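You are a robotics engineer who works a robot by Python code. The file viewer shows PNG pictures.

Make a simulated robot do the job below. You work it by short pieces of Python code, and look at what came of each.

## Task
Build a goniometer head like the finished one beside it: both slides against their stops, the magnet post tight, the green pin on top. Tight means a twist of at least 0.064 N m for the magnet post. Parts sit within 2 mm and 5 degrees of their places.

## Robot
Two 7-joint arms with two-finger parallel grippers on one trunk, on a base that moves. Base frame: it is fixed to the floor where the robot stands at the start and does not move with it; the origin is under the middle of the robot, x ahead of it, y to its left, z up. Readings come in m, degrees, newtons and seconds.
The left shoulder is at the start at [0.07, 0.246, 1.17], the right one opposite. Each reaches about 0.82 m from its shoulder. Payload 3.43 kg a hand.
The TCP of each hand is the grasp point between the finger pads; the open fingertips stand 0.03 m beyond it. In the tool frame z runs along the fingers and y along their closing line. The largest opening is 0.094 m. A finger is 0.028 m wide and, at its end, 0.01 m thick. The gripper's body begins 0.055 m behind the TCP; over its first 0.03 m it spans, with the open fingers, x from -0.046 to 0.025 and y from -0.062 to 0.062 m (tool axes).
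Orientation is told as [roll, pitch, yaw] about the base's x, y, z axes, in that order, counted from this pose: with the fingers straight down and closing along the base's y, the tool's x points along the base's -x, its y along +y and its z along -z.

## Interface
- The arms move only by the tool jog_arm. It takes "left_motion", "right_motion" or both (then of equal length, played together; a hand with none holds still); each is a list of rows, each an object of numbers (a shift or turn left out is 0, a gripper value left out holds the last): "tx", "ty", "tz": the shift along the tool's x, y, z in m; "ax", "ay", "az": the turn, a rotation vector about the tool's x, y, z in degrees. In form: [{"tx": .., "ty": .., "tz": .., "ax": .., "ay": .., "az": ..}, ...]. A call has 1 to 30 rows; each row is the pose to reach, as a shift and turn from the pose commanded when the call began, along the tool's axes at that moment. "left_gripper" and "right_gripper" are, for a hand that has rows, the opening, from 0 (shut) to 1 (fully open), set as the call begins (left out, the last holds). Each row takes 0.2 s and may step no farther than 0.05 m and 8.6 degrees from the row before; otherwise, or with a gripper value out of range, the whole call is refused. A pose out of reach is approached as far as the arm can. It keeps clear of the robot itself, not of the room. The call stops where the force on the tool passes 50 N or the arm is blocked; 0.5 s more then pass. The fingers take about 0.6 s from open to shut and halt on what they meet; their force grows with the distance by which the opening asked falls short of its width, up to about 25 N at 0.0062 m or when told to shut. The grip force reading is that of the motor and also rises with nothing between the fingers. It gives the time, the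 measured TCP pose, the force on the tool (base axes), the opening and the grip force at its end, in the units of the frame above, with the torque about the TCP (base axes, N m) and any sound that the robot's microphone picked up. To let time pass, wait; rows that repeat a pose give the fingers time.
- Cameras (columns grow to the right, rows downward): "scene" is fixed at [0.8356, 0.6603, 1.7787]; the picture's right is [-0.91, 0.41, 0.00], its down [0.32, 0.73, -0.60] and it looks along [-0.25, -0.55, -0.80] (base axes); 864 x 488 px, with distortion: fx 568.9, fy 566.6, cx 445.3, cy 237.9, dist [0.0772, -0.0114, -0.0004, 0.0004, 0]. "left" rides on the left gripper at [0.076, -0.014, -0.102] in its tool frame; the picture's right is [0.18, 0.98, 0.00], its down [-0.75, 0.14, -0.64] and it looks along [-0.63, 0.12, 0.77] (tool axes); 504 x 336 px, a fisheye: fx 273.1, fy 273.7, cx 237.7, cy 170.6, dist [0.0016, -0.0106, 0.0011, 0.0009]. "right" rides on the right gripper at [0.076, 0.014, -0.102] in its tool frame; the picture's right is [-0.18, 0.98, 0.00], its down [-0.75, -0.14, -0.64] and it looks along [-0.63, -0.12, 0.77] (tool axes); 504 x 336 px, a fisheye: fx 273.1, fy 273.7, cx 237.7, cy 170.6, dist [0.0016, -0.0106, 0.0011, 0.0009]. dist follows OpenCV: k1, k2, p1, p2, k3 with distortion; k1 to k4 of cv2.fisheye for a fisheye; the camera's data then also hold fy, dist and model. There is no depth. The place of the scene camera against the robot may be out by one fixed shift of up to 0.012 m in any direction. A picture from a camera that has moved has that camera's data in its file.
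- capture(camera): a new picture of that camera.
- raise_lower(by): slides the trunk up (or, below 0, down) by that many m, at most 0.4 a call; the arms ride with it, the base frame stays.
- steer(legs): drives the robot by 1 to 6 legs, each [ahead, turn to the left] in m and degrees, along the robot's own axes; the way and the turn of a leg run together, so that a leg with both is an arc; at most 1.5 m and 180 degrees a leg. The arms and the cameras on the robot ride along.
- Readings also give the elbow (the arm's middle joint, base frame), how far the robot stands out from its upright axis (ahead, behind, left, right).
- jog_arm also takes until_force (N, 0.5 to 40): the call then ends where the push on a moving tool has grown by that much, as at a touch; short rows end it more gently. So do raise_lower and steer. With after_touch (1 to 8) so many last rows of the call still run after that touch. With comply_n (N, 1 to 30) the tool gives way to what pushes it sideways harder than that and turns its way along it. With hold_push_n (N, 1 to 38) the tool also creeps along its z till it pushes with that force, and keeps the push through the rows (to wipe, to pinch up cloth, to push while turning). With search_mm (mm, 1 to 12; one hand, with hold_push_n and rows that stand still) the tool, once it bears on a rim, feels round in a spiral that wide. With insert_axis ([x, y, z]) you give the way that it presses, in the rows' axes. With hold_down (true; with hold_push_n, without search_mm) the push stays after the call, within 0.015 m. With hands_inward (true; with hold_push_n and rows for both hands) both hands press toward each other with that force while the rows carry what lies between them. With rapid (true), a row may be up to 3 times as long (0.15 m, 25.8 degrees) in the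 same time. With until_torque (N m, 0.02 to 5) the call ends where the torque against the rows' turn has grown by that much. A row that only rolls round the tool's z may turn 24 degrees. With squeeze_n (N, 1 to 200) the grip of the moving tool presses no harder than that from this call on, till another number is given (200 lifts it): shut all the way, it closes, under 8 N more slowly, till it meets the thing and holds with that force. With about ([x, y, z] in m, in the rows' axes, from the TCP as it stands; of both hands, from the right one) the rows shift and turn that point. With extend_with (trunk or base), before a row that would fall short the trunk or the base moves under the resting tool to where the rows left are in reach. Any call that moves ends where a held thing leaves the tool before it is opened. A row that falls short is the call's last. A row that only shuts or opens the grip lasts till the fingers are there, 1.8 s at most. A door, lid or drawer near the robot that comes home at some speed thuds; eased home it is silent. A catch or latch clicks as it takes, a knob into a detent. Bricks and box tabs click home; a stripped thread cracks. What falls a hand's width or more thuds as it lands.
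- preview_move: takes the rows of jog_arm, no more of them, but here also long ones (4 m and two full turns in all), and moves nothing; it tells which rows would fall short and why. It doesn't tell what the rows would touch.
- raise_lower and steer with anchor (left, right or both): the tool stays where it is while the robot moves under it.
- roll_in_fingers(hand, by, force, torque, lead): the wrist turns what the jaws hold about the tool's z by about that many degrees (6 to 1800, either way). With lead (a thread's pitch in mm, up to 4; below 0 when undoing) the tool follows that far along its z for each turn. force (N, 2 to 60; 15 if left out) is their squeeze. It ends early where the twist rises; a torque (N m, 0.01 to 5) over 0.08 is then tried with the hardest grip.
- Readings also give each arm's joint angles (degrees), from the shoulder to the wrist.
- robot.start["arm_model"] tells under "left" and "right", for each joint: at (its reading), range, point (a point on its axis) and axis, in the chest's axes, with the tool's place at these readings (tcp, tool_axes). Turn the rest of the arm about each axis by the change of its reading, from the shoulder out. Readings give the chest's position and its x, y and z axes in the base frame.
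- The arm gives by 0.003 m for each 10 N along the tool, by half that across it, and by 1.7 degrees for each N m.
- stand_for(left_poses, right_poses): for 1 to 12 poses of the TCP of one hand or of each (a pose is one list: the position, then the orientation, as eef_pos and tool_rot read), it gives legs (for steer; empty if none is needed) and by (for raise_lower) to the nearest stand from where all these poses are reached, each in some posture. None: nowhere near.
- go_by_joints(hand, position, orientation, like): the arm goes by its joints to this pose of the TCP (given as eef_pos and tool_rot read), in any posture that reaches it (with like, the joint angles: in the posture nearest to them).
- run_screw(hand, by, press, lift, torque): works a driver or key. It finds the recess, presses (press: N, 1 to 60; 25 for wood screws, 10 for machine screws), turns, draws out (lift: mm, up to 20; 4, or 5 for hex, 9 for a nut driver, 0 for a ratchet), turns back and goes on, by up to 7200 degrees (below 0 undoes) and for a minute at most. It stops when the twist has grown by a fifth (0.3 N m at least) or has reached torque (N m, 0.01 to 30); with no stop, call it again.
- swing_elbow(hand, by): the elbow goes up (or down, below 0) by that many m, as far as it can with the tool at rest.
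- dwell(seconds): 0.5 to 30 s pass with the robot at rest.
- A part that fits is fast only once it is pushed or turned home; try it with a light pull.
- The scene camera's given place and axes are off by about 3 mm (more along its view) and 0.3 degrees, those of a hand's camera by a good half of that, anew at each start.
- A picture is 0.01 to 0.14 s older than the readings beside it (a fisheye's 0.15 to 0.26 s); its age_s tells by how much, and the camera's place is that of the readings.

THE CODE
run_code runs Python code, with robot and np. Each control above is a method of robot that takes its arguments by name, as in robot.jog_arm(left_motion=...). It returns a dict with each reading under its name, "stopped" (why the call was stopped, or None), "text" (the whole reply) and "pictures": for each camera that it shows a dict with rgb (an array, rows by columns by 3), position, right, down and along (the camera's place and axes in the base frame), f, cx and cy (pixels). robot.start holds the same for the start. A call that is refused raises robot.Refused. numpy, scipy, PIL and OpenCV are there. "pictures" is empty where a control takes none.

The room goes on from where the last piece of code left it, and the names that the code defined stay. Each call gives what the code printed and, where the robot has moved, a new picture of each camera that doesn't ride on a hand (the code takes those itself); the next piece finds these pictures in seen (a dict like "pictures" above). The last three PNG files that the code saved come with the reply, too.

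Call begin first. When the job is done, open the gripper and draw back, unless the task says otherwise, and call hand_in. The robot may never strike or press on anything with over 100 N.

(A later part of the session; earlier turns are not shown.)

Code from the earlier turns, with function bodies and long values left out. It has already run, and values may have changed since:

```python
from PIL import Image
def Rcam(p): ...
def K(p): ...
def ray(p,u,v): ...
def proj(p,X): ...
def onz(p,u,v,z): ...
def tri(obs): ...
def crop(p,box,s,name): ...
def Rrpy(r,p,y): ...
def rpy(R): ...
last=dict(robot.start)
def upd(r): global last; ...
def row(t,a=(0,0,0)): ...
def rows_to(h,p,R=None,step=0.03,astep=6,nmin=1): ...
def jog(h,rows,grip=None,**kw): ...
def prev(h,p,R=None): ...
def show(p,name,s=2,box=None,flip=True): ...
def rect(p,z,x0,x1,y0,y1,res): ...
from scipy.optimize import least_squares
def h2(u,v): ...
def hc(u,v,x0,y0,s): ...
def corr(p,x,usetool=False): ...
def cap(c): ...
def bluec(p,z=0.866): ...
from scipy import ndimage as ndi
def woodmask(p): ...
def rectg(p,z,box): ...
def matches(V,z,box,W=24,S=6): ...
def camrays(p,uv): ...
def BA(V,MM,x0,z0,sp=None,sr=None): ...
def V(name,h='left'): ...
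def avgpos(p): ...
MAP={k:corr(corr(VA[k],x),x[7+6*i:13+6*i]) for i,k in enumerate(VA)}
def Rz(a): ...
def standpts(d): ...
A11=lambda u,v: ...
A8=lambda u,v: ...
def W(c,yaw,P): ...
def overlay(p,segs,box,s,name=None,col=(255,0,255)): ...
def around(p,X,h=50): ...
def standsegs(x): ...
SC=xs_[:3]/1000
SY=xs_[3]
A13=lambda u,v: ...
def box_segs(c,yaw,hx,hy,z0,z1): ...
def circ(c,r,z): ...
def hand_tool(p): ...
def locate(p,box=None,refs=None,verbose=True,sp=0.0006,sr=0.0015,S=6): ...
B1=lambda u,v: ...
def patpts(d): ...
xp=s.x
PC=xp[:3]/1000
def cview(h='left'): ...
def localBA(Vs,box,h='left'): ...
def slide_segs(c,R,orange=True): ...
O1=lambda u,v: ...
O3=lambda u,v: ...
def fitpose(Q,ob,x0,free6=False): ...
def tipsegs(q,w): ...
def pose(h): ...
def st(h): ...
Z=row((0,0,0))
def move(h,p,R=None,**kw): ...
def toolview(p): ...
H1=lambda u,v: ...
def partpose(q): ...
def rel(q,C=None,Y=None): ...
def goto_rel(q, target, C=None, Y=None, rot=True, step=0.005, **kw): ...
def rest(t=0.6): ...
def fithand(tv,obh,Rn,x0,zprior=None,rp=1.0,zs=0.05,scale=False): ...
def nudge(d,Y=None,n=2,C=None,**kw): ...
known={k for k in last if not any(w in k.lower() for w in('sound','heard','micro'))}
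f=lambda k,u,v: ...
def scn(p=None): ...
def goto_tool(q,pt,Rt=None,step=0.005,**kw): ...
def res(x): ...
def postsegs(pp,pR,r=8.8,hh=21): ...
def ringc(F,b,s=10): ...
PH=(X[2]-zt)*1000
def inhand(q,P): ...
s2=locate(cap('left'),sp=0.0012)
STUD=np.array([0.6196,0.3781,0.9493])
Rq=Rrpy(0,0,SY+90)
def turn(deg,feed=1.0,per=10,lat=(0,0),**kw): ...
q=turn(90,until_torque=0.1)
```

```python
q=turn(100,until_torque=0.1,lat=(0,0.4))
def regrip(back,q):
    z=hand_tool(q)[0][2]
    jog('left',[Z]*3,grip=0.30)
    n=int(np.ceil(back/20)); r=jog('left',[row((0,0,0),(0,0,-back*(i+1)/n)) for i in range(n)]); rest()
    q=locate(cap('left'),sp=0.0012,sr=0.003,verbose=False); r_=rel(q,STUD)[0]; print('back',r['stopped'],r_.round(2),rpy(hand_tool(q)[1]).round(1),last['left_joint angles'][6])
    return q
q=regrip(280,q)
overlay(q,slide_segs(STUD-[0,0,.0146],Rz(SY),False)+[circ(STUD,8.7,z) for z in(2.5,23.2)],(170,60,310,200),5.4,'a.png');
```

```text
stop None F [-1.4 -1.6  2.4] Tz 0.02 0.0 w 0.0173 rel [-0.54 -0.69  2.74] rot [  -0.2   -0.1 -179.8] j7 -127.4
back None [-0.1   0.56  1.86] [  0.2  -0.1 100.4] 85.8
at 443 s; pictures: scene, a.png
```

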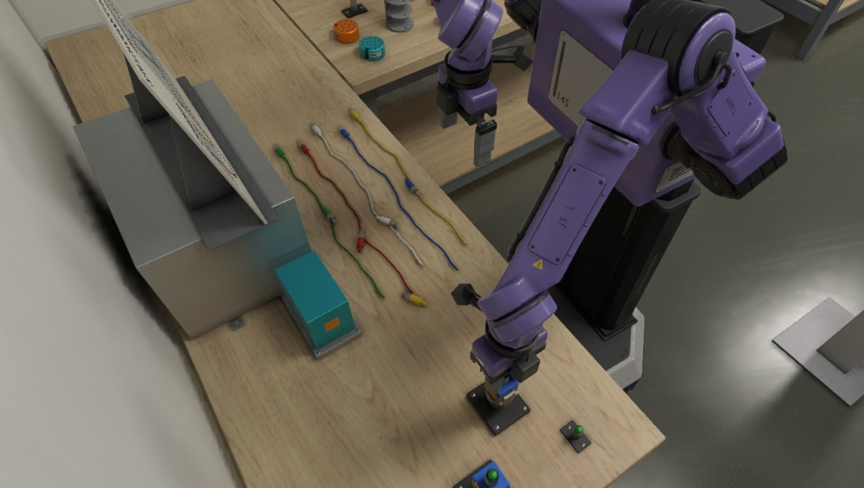

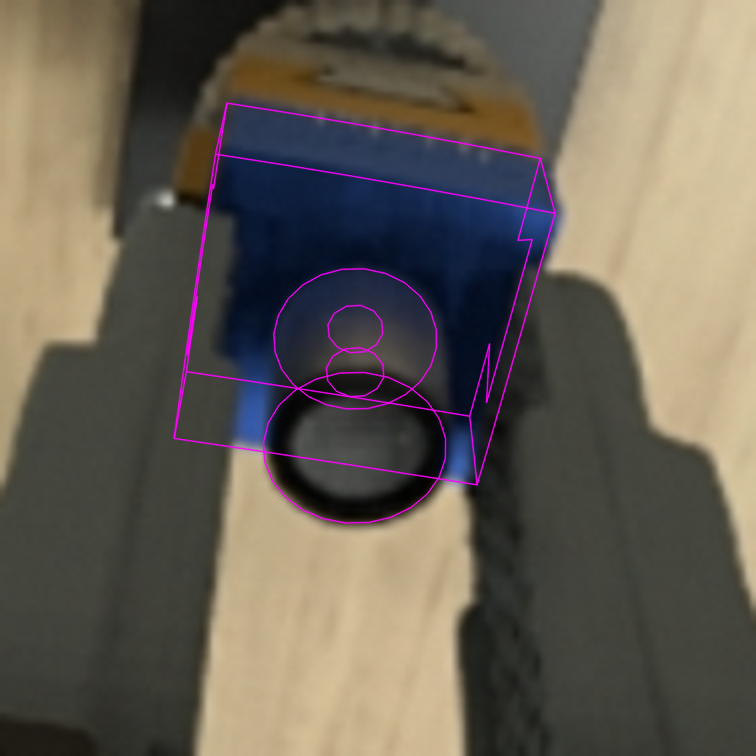

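```python
def shut():
    jog('left',[Z]*5,grip=0.0,squeeze_n=200);d=rest();print('shut',d['left_width'],d['left_grasp_force'],(Rz(SY).T@np.array(d['left_wrist_force'])).round(1))
shut()
q=turn(140,until_torque=0.08,per=8)
if not last['stopped'] and abs(last['left_torque'][2])<0.06: q=turn(140,until_torque=0.08,per=8)
overlay(q,slide_segs(STUD-[0,0,.0146],Rz(SY),False),(170,60,310,200),5.4,'a.png');
```

```text
shut 0.0168 25.3 [-0.3  0.2 -0.1]
stop None F [ 0.5 -3.8  0.2] Tz 0.02 0.01 w 0.0168 rel [ 0.12 -0.71  1.79] rot [ -0.1  -0.1 -39.8] j7 -15.9
stop None F [-0.2 -3.   1.4] Tz -0.02 -0.01 w 0.0168 rel [-0.71 -0.24  1.24] rot [   0.     0.1 -179.9] j7 -127.4
at 455 s; pictures: scene, a.png
```

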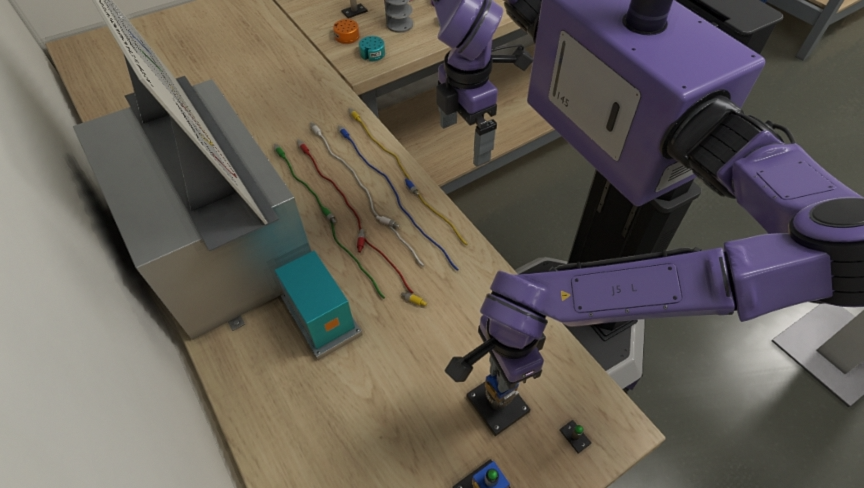

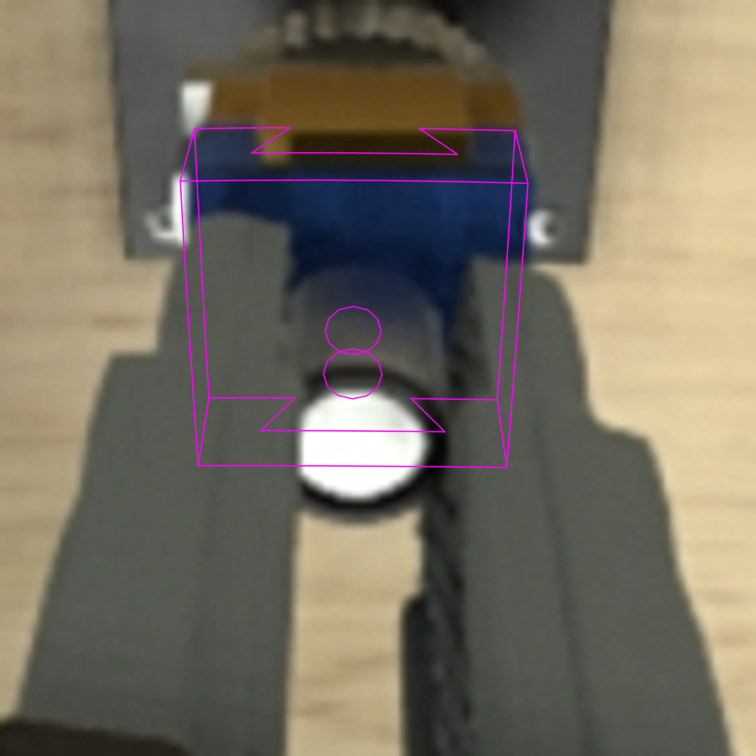

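```python
q=regrip(280,q)
q=nudge([0.2,-0.5,0.3],C=STUD)
shut()
def stroke():
    global q
    for k in range(3):
        q=turn(280/3,until_torque=0.07,per=6)
        if 'torque' in (laststop[0] or '') or abs(last['left_torque'][2])>0.06: return False
    return True
laststop=[None]
_jog=jog
def jog(h,rows,grip=None,**kw):
    r=_jog(h,rows,grip,**kw); laststop[0]=r['stopped']; return r
ok=stroke();print(ok)
overlay(q,slide_segs(STUD-[0,0,.0146],Rz(SY),False),(170,60,310,200),5.4,'a.png');
```

```text
back None [-0.23  0.53  0.35] [  0.1  -0.1 100.4] 85.9
stop None F [0.1 0.1 0.4] T [ 0.01  0.02 -0.02] w 0.0281 rel [-0.15  0.62  1.17] [0.1  0.05 0.  ]
shut 0.0167 25.2 [-0.2 -0.3  0.4]
stop None F [ 0.9 -1.3 -0. ] Tz 0.03 0.0 w 0.0167 rel [0.38 0.14 0.87] rot [ 0.2 -0.1  7. ] j7 18.2
stop None F [-1.7 -1.9  0.3] Tz 0.0 0.09 w 0.0167 rel [ 0.07 -1.23  0.64] rot [ -0.1   0.1 -86.2] j7 -49.2
False
at 472 s; pictures: scene, a.png
```

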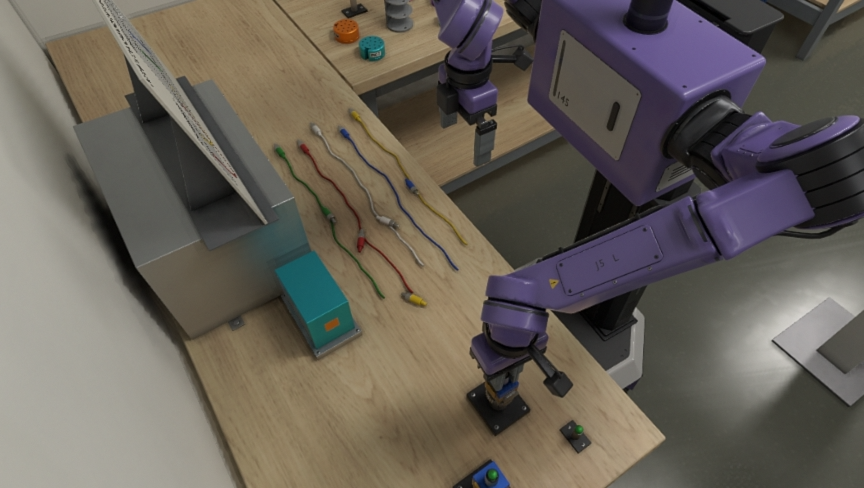

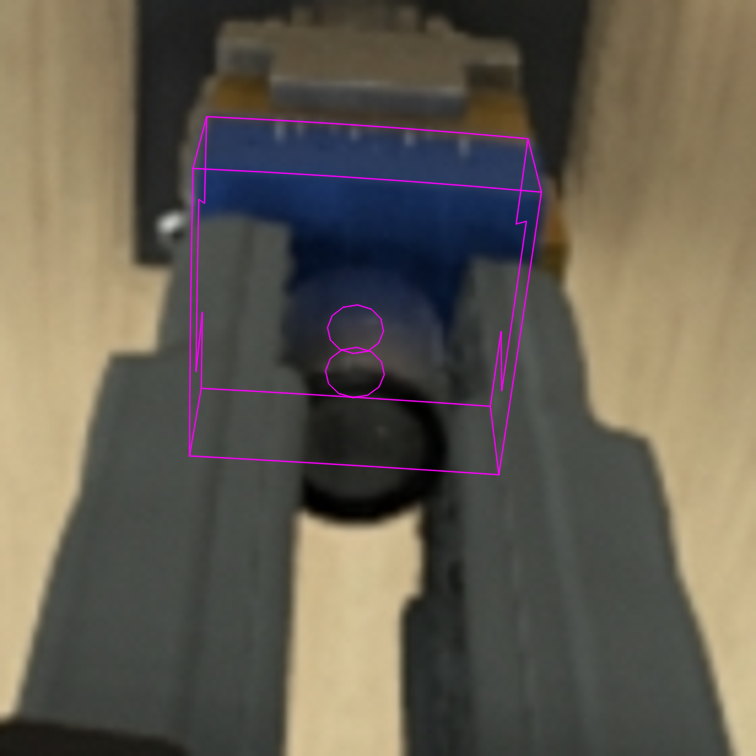

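```python
def meanT(n=16):
    v=np.array([robot.dwell(seconds=0.5)['left_torque'] for i in range(n)]); 
    print('T mean',v.mean(0).round(3),'+-',(v[:,2].std()/np.sqrt(n)).round(3)); return v[:,2].mean()
meanT()
```

```text
T mean [-0.082  0.024  0.014] +- 0.005
at 481 s; pictures: scene
```

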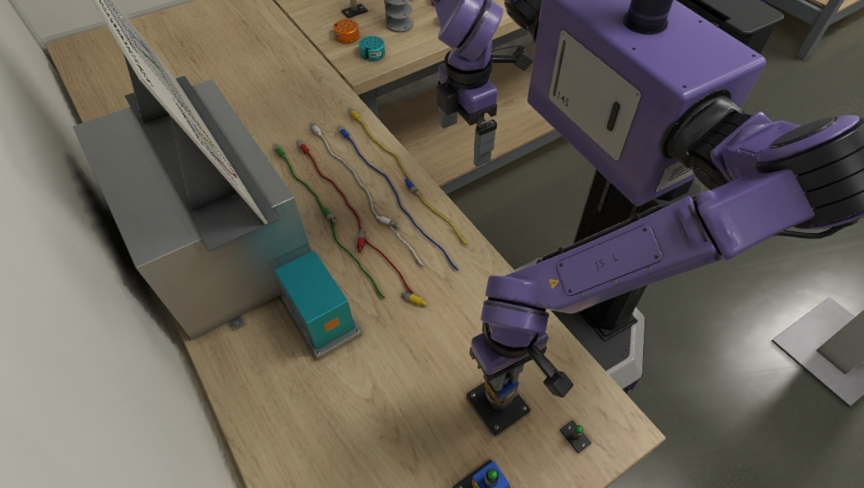

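```python
total=747
def seg(deg):
    global q,total
    y0=rpy(hand_tool(q)[1])[2]
    q=turn(deg,until_torque=0.06,per=5); y1=rpy(hand_tool(q)[1])[2]; total+=(y0-y1+20)%360-20
    s_=laststop[0]; T=meanT(5); print('total',round(total)); return (not s_) and T<0.045
ok=seg(93)
if ok:
    q=regrip(280,q); r_=rel(q,STUD)[0]; q=nudge([0,0,float(np.clip(0.9-r_[2],0,1))],C=STUD); shut()
    for k in range(3):
        ok=seg(93)
        if not ok:break
overlay(q,slide_segs(STUD-[0,0,.0146],Rz(SY),False),(170,60,310,200),5.4,'a.png');
```

```text
stop None F [-0.3 -0.2  2.9] Tz 0.02 0.03 w 0.0167 rel [-0.72 -0.47  0.51] rot [  -0.2   -0.  -179.5] j7 -126.7
T mean [-0.038  0.02  -0.014] +- 0.005
total 840
back None [0.38 0.08 0.11] [  0.   -0.2 100.7] 87.2
stop None F [ 0.2  0.2 -0.5] T [-0.03  0.01  0.02] w 0.0277 rel [0.41 0.01 0.07] [0.21 0.03 0.37]
shut 0.0172 24.8 [-1.4 -0.4 -0.1]
stop None F [-0.9 -0.4 -0. ] Tz 0.0 0.0 w 0.0172 rel [ 0.54 -0.12 -0.04] rot [0.3 0.1 7.9] j7 18.8
T mean [0.006 0.012 0.012] +- 0.008
total 933
stop None F [-0.7 -0.6 -0. ] Tz 0.04 0.04 w 0.0172 rel [ 0.22 -1.04  0.23] rot [ -0.    0.2 -85.2] j7 -47.8
T mean [-0.026  0.028  0.012] +- 0.009
total 1026
** stopped in row 10 (left hand) the torque grew by the amount asked; the commanded pose is now the measured one stop stopped in row 10 (left hand): the torque grew by the amount asked; the commanded pose is  F [-0.1 -0.1 -0. ] Tz 0.01 0.02 w 0.0172 rel [-0.3  -1.39 -0.28] rot [  -0.2    0.2 -126.6] j7 -81.5
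T mean [-0.004  0.008 -0.004] +- 0.007
total 1068
at 519 s; pictures: scene, a.png
```

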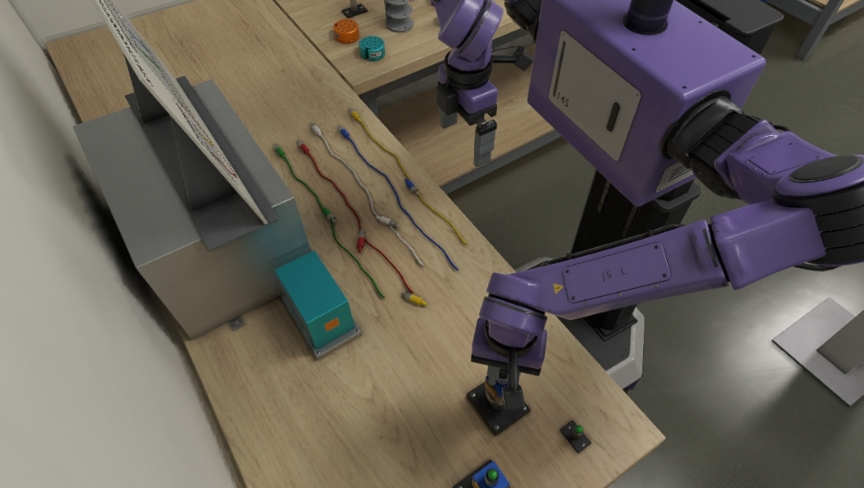

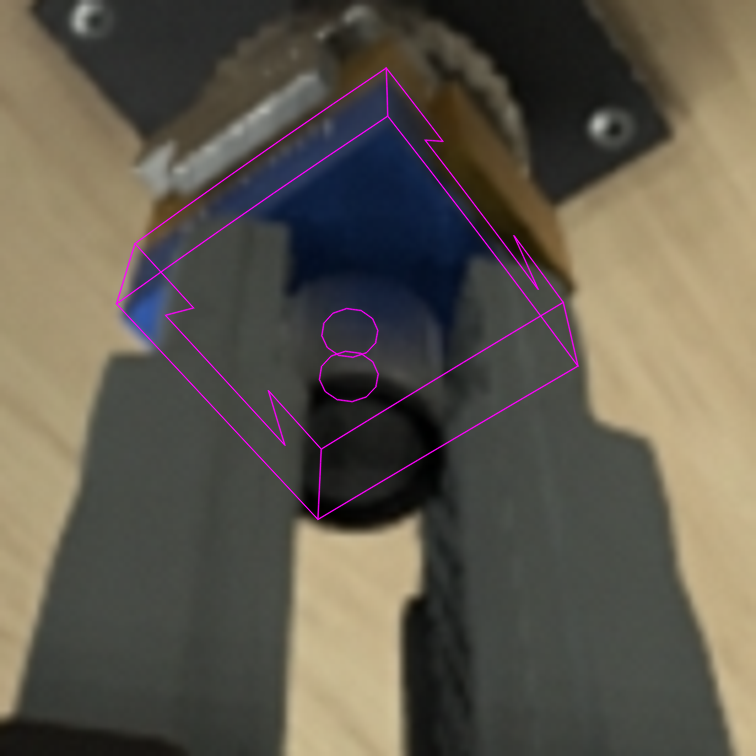

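```python
def tstep(deg,n=8):
    r=jog('left',[row((0,0,0),(0,0,deg))]*2)
    for k in r:
        if k not in known: print('**',k,r[k],end=' ')
    d=rest(0.5); print('step',deg,'yaw',rpy(pose('left')[1])[2].round(2),'F',d['left_wrist_force'],end=' '); return meanT(n)
for i in range(8):
    T=tstep(1.0)
    if T>0.075:break
```

```text
step 1.0 yaw -127.43 F [-0.46, -0.05, 0.01] T mean [-0.004  0.015  0.019] +- 0.008
step 1.0 yaw -128.4 F [-0.41, 0.09, 0.13] T mean [-0.     0.016  0.004] +- 0.005
step 1.0 yaw -129.44 F [-0.8, -0.57, -0.07] T mean [-0.018  0.016  0.011] +- 0.004
step 1.0 yaw -130.26 F [-1.24, -0.87, 0.2] T mean [-0.026  0.039  0.021] +- 0.008
step 1.0 yaw -131.18 F [-1.25, -0.41, -0.18] T mean [-0.03   0.018  0.045] +- 0.008
step 1.0 yaw -132.16 F [-0.4, -0.01, -0.22] T mean [-0.026  0.012  0.057] +- 0.007
step 1.0 yaw -133.02 F [-0.95, -0.45, 0.48] T mean [-0.016  0.011  0.071] +- 0.01
step 1.0 yaw -134.31 F [-1.18, -0.15, -0.09] T mean [-0.015  0.006  0.074] +- 0.006
at 560 s; pictures: scene
```

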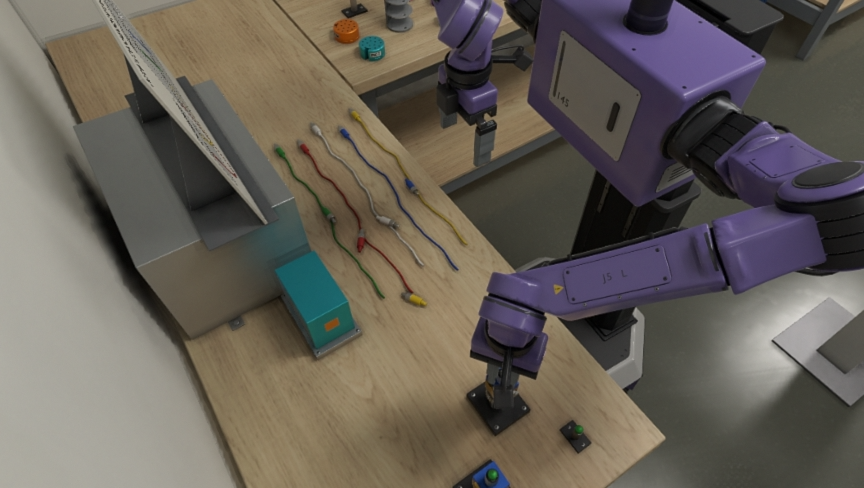

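```python
for i in range(6):
    T=tstep(1.0,12)
    if T>0.1:break
```

```text
step 1.0 yaw -135.22 F [-0.78, -0.54, -0.15] T mean [-0.007  0.011  0.07 ] +- 0.005
step 1.0 yaw -136.11 F [0.03, 1.36, -0.15] T mean [ 0.046 -0.018  0.072] +- 0.004
step 1.0 yaw -136.97 F [-0.76, -0.33, 0.27] T mean [-0.034  0.011  0.08 ] +- 0.006
step 1.0 yaw -138.08 F [0.14, 1.54, -0.09] T mean [ 0.024 -0.02   0.088] +- 0.005
step 1.0 yaw -139.19 F [-0.67, -0.59, -0.07] T mean [-0.024 -0.012  0.09 ] +- 0.005
step 1.0 yaw -140.01 F [-0.67, -0.81, -0.44] T mean [-0.014  0.008  0.08 ] +- 0.004
at 602 s; pictures: scene
```

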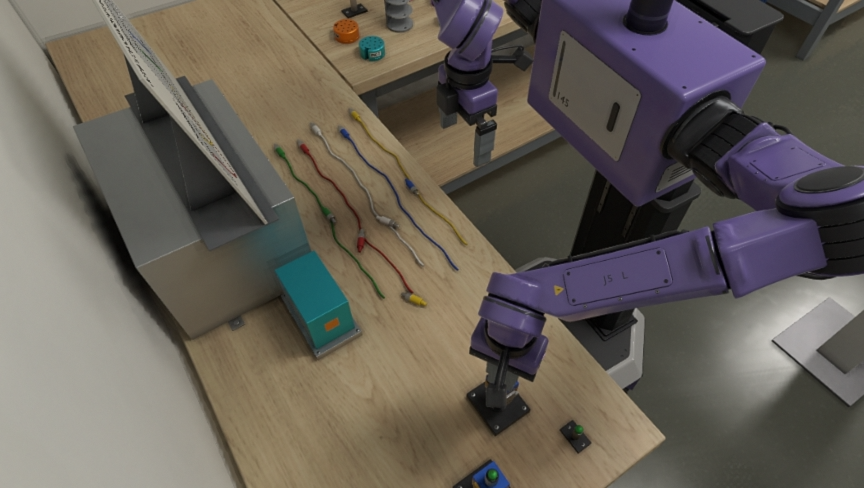

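```python
for i in range(5):
    T=tstep(2.0,12)
    if T>0.11:break
q=locate(cap('left'),sp=0.0012)
overlay(q,slide_segs(STUD-[0,0,.0146],Rz(SY),False),(170,60,310,200),5.4,'a.png');
```

```text
step 2.0 yaw -142.25 F [-0.65, -0.52, 0.0] T mean [-0.005  0.001  0.1  ] +- 0.005
step 2.0 yaw -144.12 F [0.88, -1.45, 0.17] T mean [-0.043 -0.063  0.085] +- 0.006
step 2.0 yaw -145.9 F [-0.65, -1.14, -0.02] T mean [-0.001 -0.016  0.117] +- 0.005
locate n 294 med 0.26 d [-0.27 -0.41  0.09] [ 0.1   0.17 -0.13]
at 624 s; pictures: scene, a.png
```

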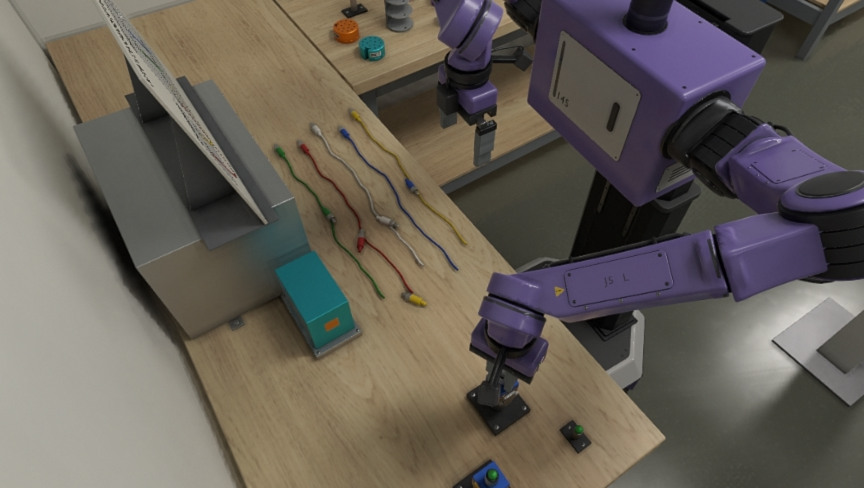

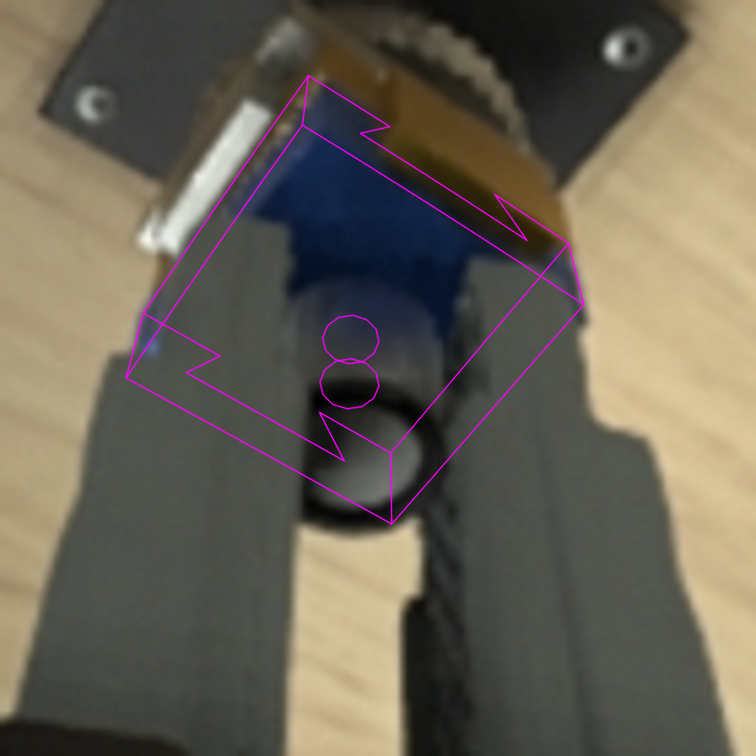

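```python
T=tstep(-1.0,8)
if T>-0.02: T=tstep(-1.0,8)
if T>-0.02: T=tstep(-0.7,8)
q=nudge([1.0,1.0,0],C=STUD)
q=nudge([0.7,0.7,0],C=STUD)
meanT(8)
overlay(q,slide_segs(STUD-[0,0,.0146],Rz(SY),False),(170,60,310,200),5.4,'a.png');
```

```text
step -1.0 yaw -145.46 F [-0.32, -0.84, 0.16] T mean [-0.032  0.029  0.05 ] +- 0.005
step -1.0 yaw -144.48 F [0.18, 0.7, 0.1] T mean [ 0.031  0.006 -0.005] +- 0.006
step -0.7 yaw -143.94 F [-0.03, 0.35, -0.17] T mean [-0.011 -0.003 -0.022] +- 0.004
stop None F [-1.2 -0.8 -0.3] T [-0.06  0.05  0.02] w 0.0171 rel [ 0.28 -0.64 -0.07] [  0.26  -0.36 115.75]
stop None F [-1.9 -2.2 -0. ] T [-0.1   0.05  0.03] w 0.0171 rel [ 0.35 -0.4  -0.1 ] [  0.34  -0.27 115.79]
T mean [-0.086  0.026  0.066] +- 0.007
at 646 s; pictures: scene, a.png
```

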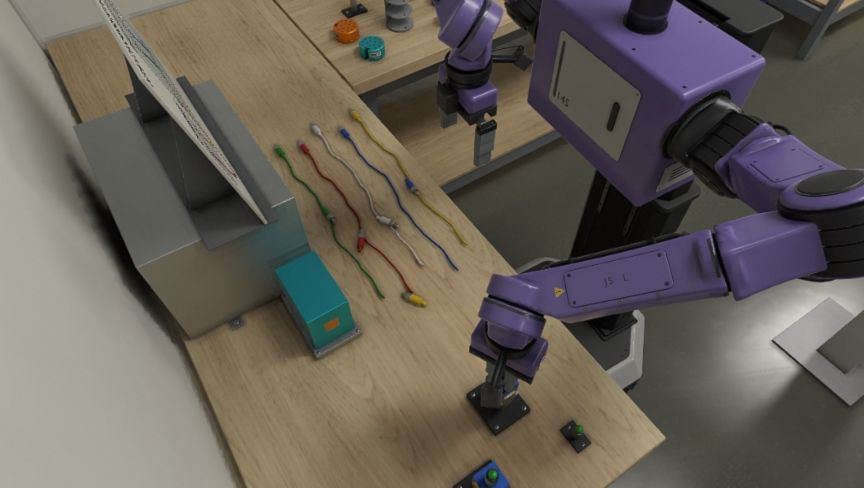

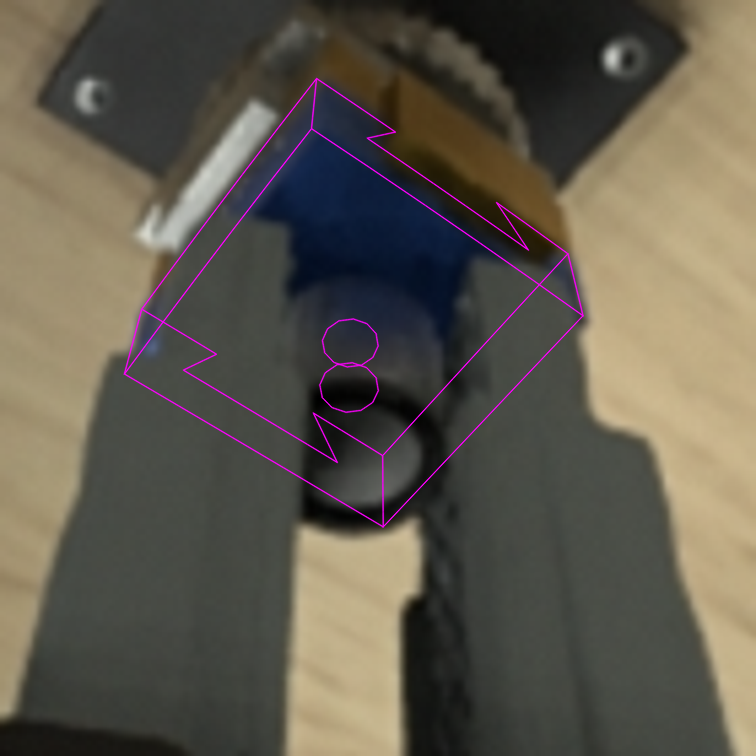

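```python
for i in range(3):
    T=tstep(-0.5,8)
    if T<0.015:break
jog('left',[Z]*5,grip=0.36);rest();st('left')
p,R=pose('left');move('left',p+[0,0,0.035],R,step=0.005)
K0=locate(cap('left'),sp=0.0012)
def headsegs(c=STUD): return slide_segs(c-[0,0,.0146],Rz(SY),False)[:6]+[circ(c,8.7,z) for z in(0,PH)]
overlay(K0,headsegs(),around(K0,STUD,55),7,'a.png');
```

```text
step -0.5 yaw -143.3 F [-1.63, -2.76, -0.09] T mean [-0.086  0.041  0.06 ] +- 0.007
step -0.5 yaw -142.72 F [-1.17, -2.58, 0.11] T mean [-0.105  0.054  0.018] +- 0.006
step -0.5 yaw -142.43 F [-2.6, -2.14, -0.23] T mean [-0.089  0.115 -0.052] +- 0.009
left t 663.2 pos [0.6208 0.3794 0.9837] rot [-0.09, 0.14, -142.41] F [-0.35, 0.17, 0.17] T [0.03, -0.02, 0.02] w 0.0343 g 0.0 elb [0.34 0.49 1.32] stop None
left t 666.0 pos [0.6217 0.38   1.0173] rot [-0.03, 0.1, -142.44] F [0.05, -0.07, 0.22] T [-0.01, 0.01, 0.01] w 0.0343 g 0.0 elb [0.33 0.49 1.34] stop None
locate n 259 med 0.31 d [-0.47 -1.41 -0.55] [ 0.09  0.12 -0.08]
at 666 s; pictures: scene, a.png
```

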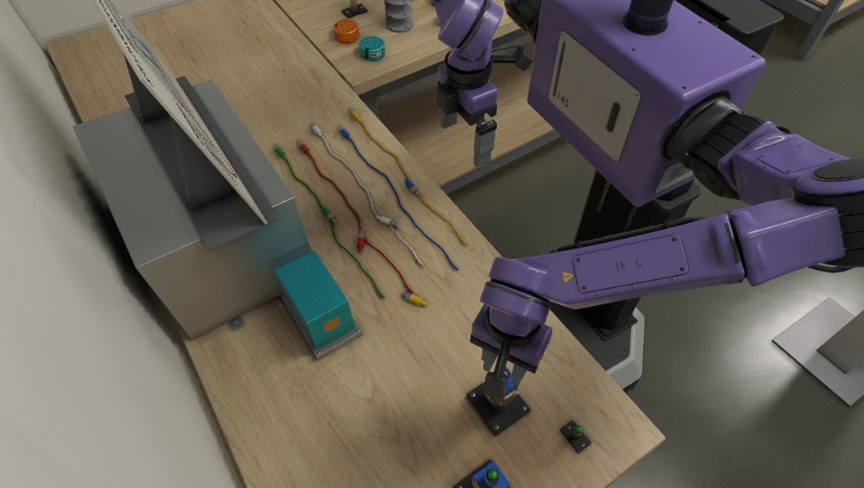

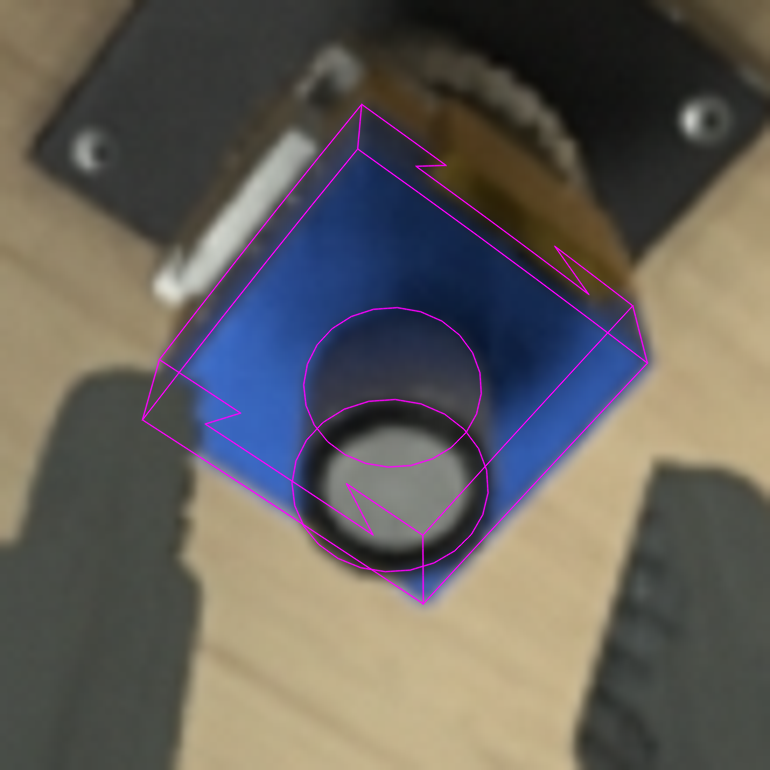

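```python
move('left',[0.615,0.375,1.04],Rrpy(0,0,-60),grip=0.6)
K1=locate(cap('left'),sp=0.0012)
move('left',[0.60,0.374,1.03],Rrpy(0,-10,SY))
K2=locate(cap('left'),sp=0.0012)
move('left',[0.576,0.370,0.992],Rrpy(0,-35,SY),step=0.015)
K3=locate(cap('left'),sp=0.0012)
crop(K3,(180,50,290,200),7,'a.png')
ims=[overlay(F,headsegs(),around(F,STUD+[0,0,.005],45),5.5) for F in (K1,K2,K3)]
Image.fromarray(np.hstack(ims)).save('b.png')
obs=[(F,*ringc(F,around(F,STUD+[0,0,PH/1000],20))[0]) for F in (K0,K1,K2)]
X,e=tri(obs);print(X,e,(Rz(SY).T@(X-SC)*1000))
```

```text
left t 669.9 pos [0.6141 0.3741 1.0408] rot [-0.08, 0.24, -59.8] F [-0.19, -0.09, 0.0] T [0.03, 0.02, 0.01] w 0.0561 g 0.0 elb [0.33 0.42 1.4 ] stop None
locate n 280 med 0.21 d [ 0.03 -1.01 -0.11] [ 0.11 -0.02  0.07]
left t 673.2 pos [0.6007 0.3734 1.0289] rot [0.05, -10.35, 10.31] F [-0.18, 0.2, 0.42] T [-0.02, 0.02, -0.01] w 0.0561 g 0.1 elb [0.31 0.34 1.44] stop None
locate n 234 med 0.23 d [-0.39  0.21  0.21] [ 0.03 -0.12 -0.02]
left t 675.4 pos [0.576  0.3692 0.9921] rot [-0.08, -34.57, 10.31] F [0.2, 0.31, 0.09] T [-0.02, -0.03, 0.0] w 0.0561 g 0.0 elb [0.31 0.31 1.44] stop None
locate n 100 med 0.2 d [-0.08 -0.06 -0.28] [ 0.06 -0.01 -0.04]
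[0.61953696 0.37858813 0.96955003] [array([-1.6, -0.4]), array([0.8, 4.1]), array([ 1.9, -2.3])] [ 0.52821415  0.48111845 50.58259069]
at 675 s; pictures: scene, a.png, b.png
```

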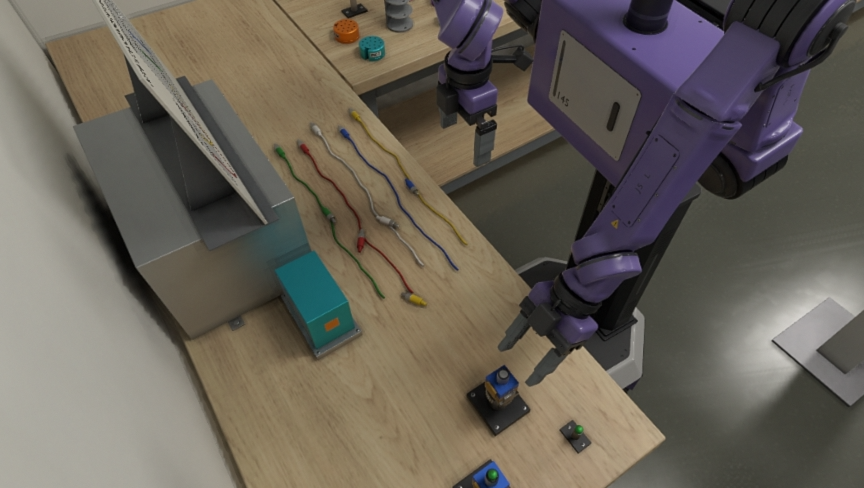

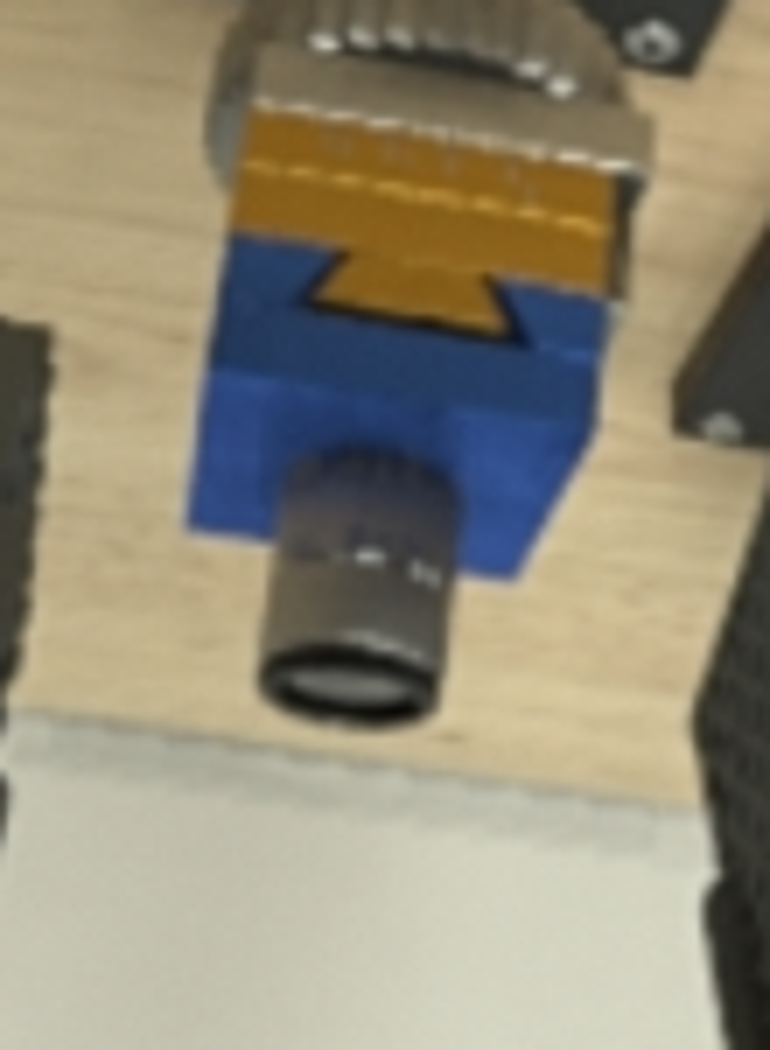

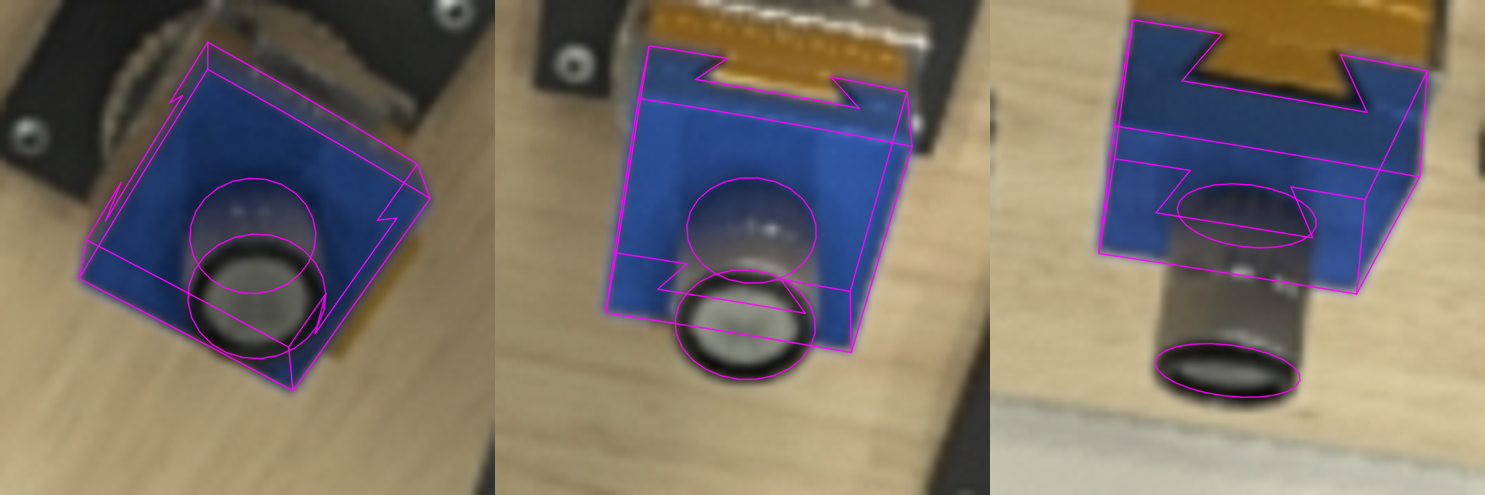

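```python
move('left',[0.56,0.40,1.03],Rrpy(0,-10,SY))
move('left',[0.531,0.474,0.99],Rrpy(0,0,-60));N0=locate(cap('left'),sp=0.0012)
move('left',[0.531,0.474,0.96],Rrpy(0,0,SY),step=0.015);N1=locate(cap('left'),sp=0.0012)
move('left',[0.515,0.472,0.925],Rrpy(0,-35,SY),step=0.012);N2=locate(cap('left'),sp=0.0012)
H=np.array([0.531,0.474,0.885])
NV=[N0,N1,N2,MAP['a13'],MAP['a8'],MAP['a11']];bx=[around(F,H,30) for F in NV];print(bx)
ims=[overlay(F,[],b,8) for F,b in zip(NV,bx)]
Image.fromarray(np.vstack([np.hstack(ims[:3]),np.hstack(ims[3:])])).save('a.png')
```

```text
left t 677.5 pos [0.5599 0.402  1.0303] rot [0.19, -10.29, 10.14] F [0.52, -0.16, 0.05] T [0.01, 0.0, -0.02] w 0.0561 g 0.0 elb [0.29 0.33 1.44] stop None
left t 680.9 pos [0.5288 0.4726 0.9896] rot [-0.42, -0.25, -59.65] F [0.03, 0.28, -0.27] T [-0.02, 0.0, 0.01] w 0.0561 g 0.1 elb [0.28 0.45 1.4 ] stop None
locate n 79 med 0.21 d [ 0.11 -0.72 -0.31] [ 0.05 -0.06  0.06]
left t 684.4 pos [0.532  0.4746 0.9601] rot [0.05, -0.4, 10.12] F [-0.07, 0.19, -0.26] T [0.01, -0.02, 0.0] w 0.0561 g 0.0 elb [0.33 0.39 1.41] stop None
locate n 149 med 0.27 d [ 0.71 -0.61  0.51] [0.15 0.11 0.04]
left t 686.6 pos [0.5161 0.4722 0.9253] rot [0.35, -34.66, 10.03] F [0.14, -0.15, 0.27] T [-0.03, 0.04, -0.02] w 0.0561 g 0.0 elb [0.29 0.45 1.39] stop None
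locate n 52 med 0.26 d [-0.23 -0.75 -0.32] [ 0.    0.12 -0.02]
[(209, 48, 269, 108), (205, 60, 265, 120), (207, 71, 267, 131), (409, 35, 469, 95), (399, 7, 459, 67), (255, 99, 315, 159)]
at 687 s; pictures: scene, a.png
```

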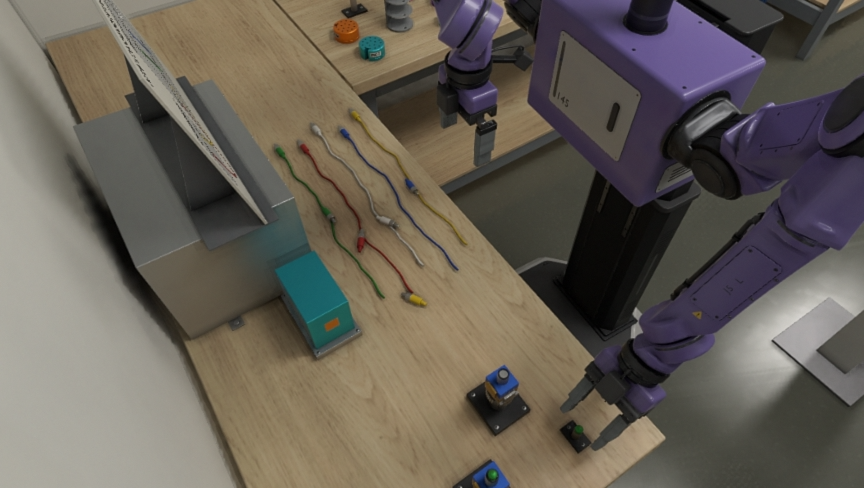

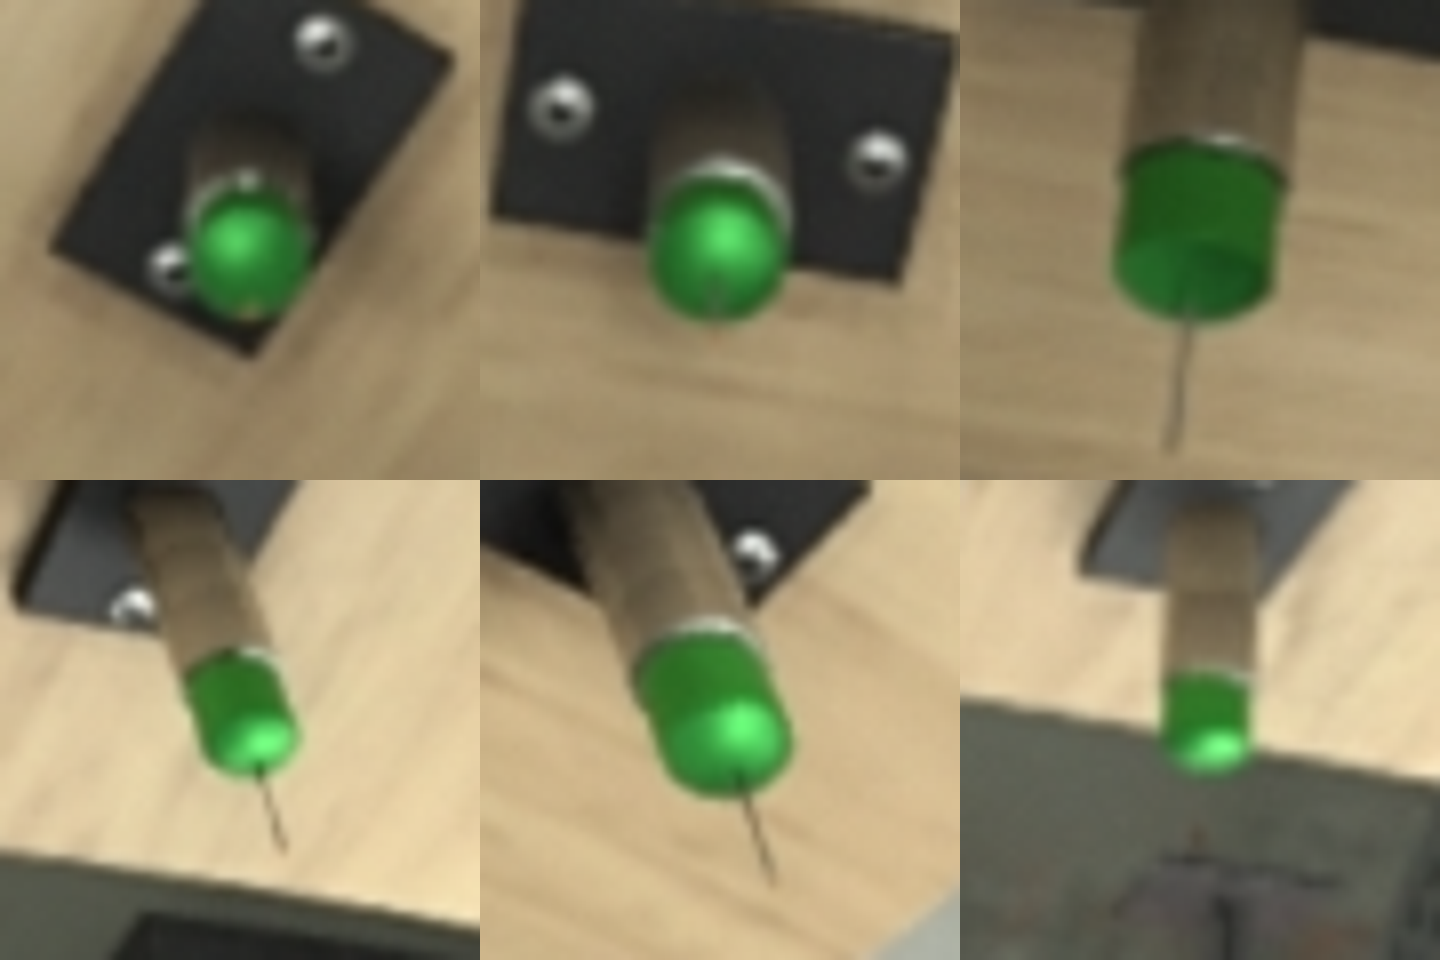

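```python
tips=[(250,312),(237,330),(211,452),(286,372),(295,405),(238,348)]
X,e=tri([(F,*hc(u,v,b[0],b[1],8)) for F,b,(u,v) in zip(NV,bx,tips)]);print(X,e)
def greenmask(F,b,s=8):
    im=np.array(Image.fromarray(F['rgb']).crop(b).resize(((b[2]-b[0])*s,(b[3]-b[1])*s),Image.BICUBIC)).astype(float)
    g=(im[...,1]-im[...,0])/(im[...,1]+im[...,0]+10); return ndi.binary_fill_holes(g>0.17)
def pinpts(c,r,h1,h2):
    return np.vstack([circ(c,r,0),circ(c,r,h1),circ(c,r*0.3,h2)])
def pinfit(Vs,bxs,x0,fix=None):
    from scipy.spatial import ConvexHull
    th=np.linspace(0,2*np.pi,24,endpoint=False);Dn=np.c_[np.cos(th),np.sin(th)]
    sup=[]
    for F,b in zip(Vs,bxs):
        m=greenmask(F,b);l,n=ndi.label(m);m=l==(1+np.argmax(ndi.sum(m,l,range(1,n+1))));y,x=np.nonzero(m);uv=np.c_[b[0]+(x+.5)/8-.5,b[1]+(y+.5)/8-.5];sup.append((uv@Dn.T).max(0))
    def res(x):
        d=x[3:] if fix is None else fix
        P=pinpts(x[:3]/1000,*d); return np.concatenate([(proj(F,P)@Dn.T).max(0)-s_ for F,s_ in zip(Vs,sup)])
    s=least_squares(res,x0 if fix is None else x0[:3],loss='soft_l1',f_scale=0.3);print(s.x.round(2),np.sqrt(np.mean(s.fun**2)).round(2));return s.x
xn=pinfit(NV,bx,[X[0]*1000,X[1]*1000,X[2]*1000-22,6,8,10.])
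PIN=xn[:3]/1000;PD=xn[3:]
def pinsegs(c): return [circ(c,PD[0],0),circ(c,PD[0],PD[1]),np.array([c+[0,0,PD[2]/1000],c+[0,0,TIP]])]
TIP=X[2]-PIN[2];print(TIP)
ims=[overlay(F,pinsegs(PIN),b,8) for F,b in zip(NV,bx)]
Image.fromarray(np.vstack([np.hstack(ims[:3]),np.hstack(ims[3:])])).save('a.png')
print('pattern tip z',PC[2]+xp[-1]/1000,'-> pin bottom',PC[2]+xp[-1]/1000-TIP)
```

```text
[0.53152094 0.47354601 0.90086666] [array([-0.1,  0.1]), array([-0.1,  0.1]), array([ 0.4, -0.9]), array([-0.8, -0.9]), array([-0.7, -0.8]), array([0.2, 1.7])]
[531.33 473.39 879.91   5.44   7.67  10.54] 0.53
0.020958956713571286
pattern tip z 0.9913599678162175 -> pin bottom 0.9704010111026462
at 687 s; pictures: a.png
```

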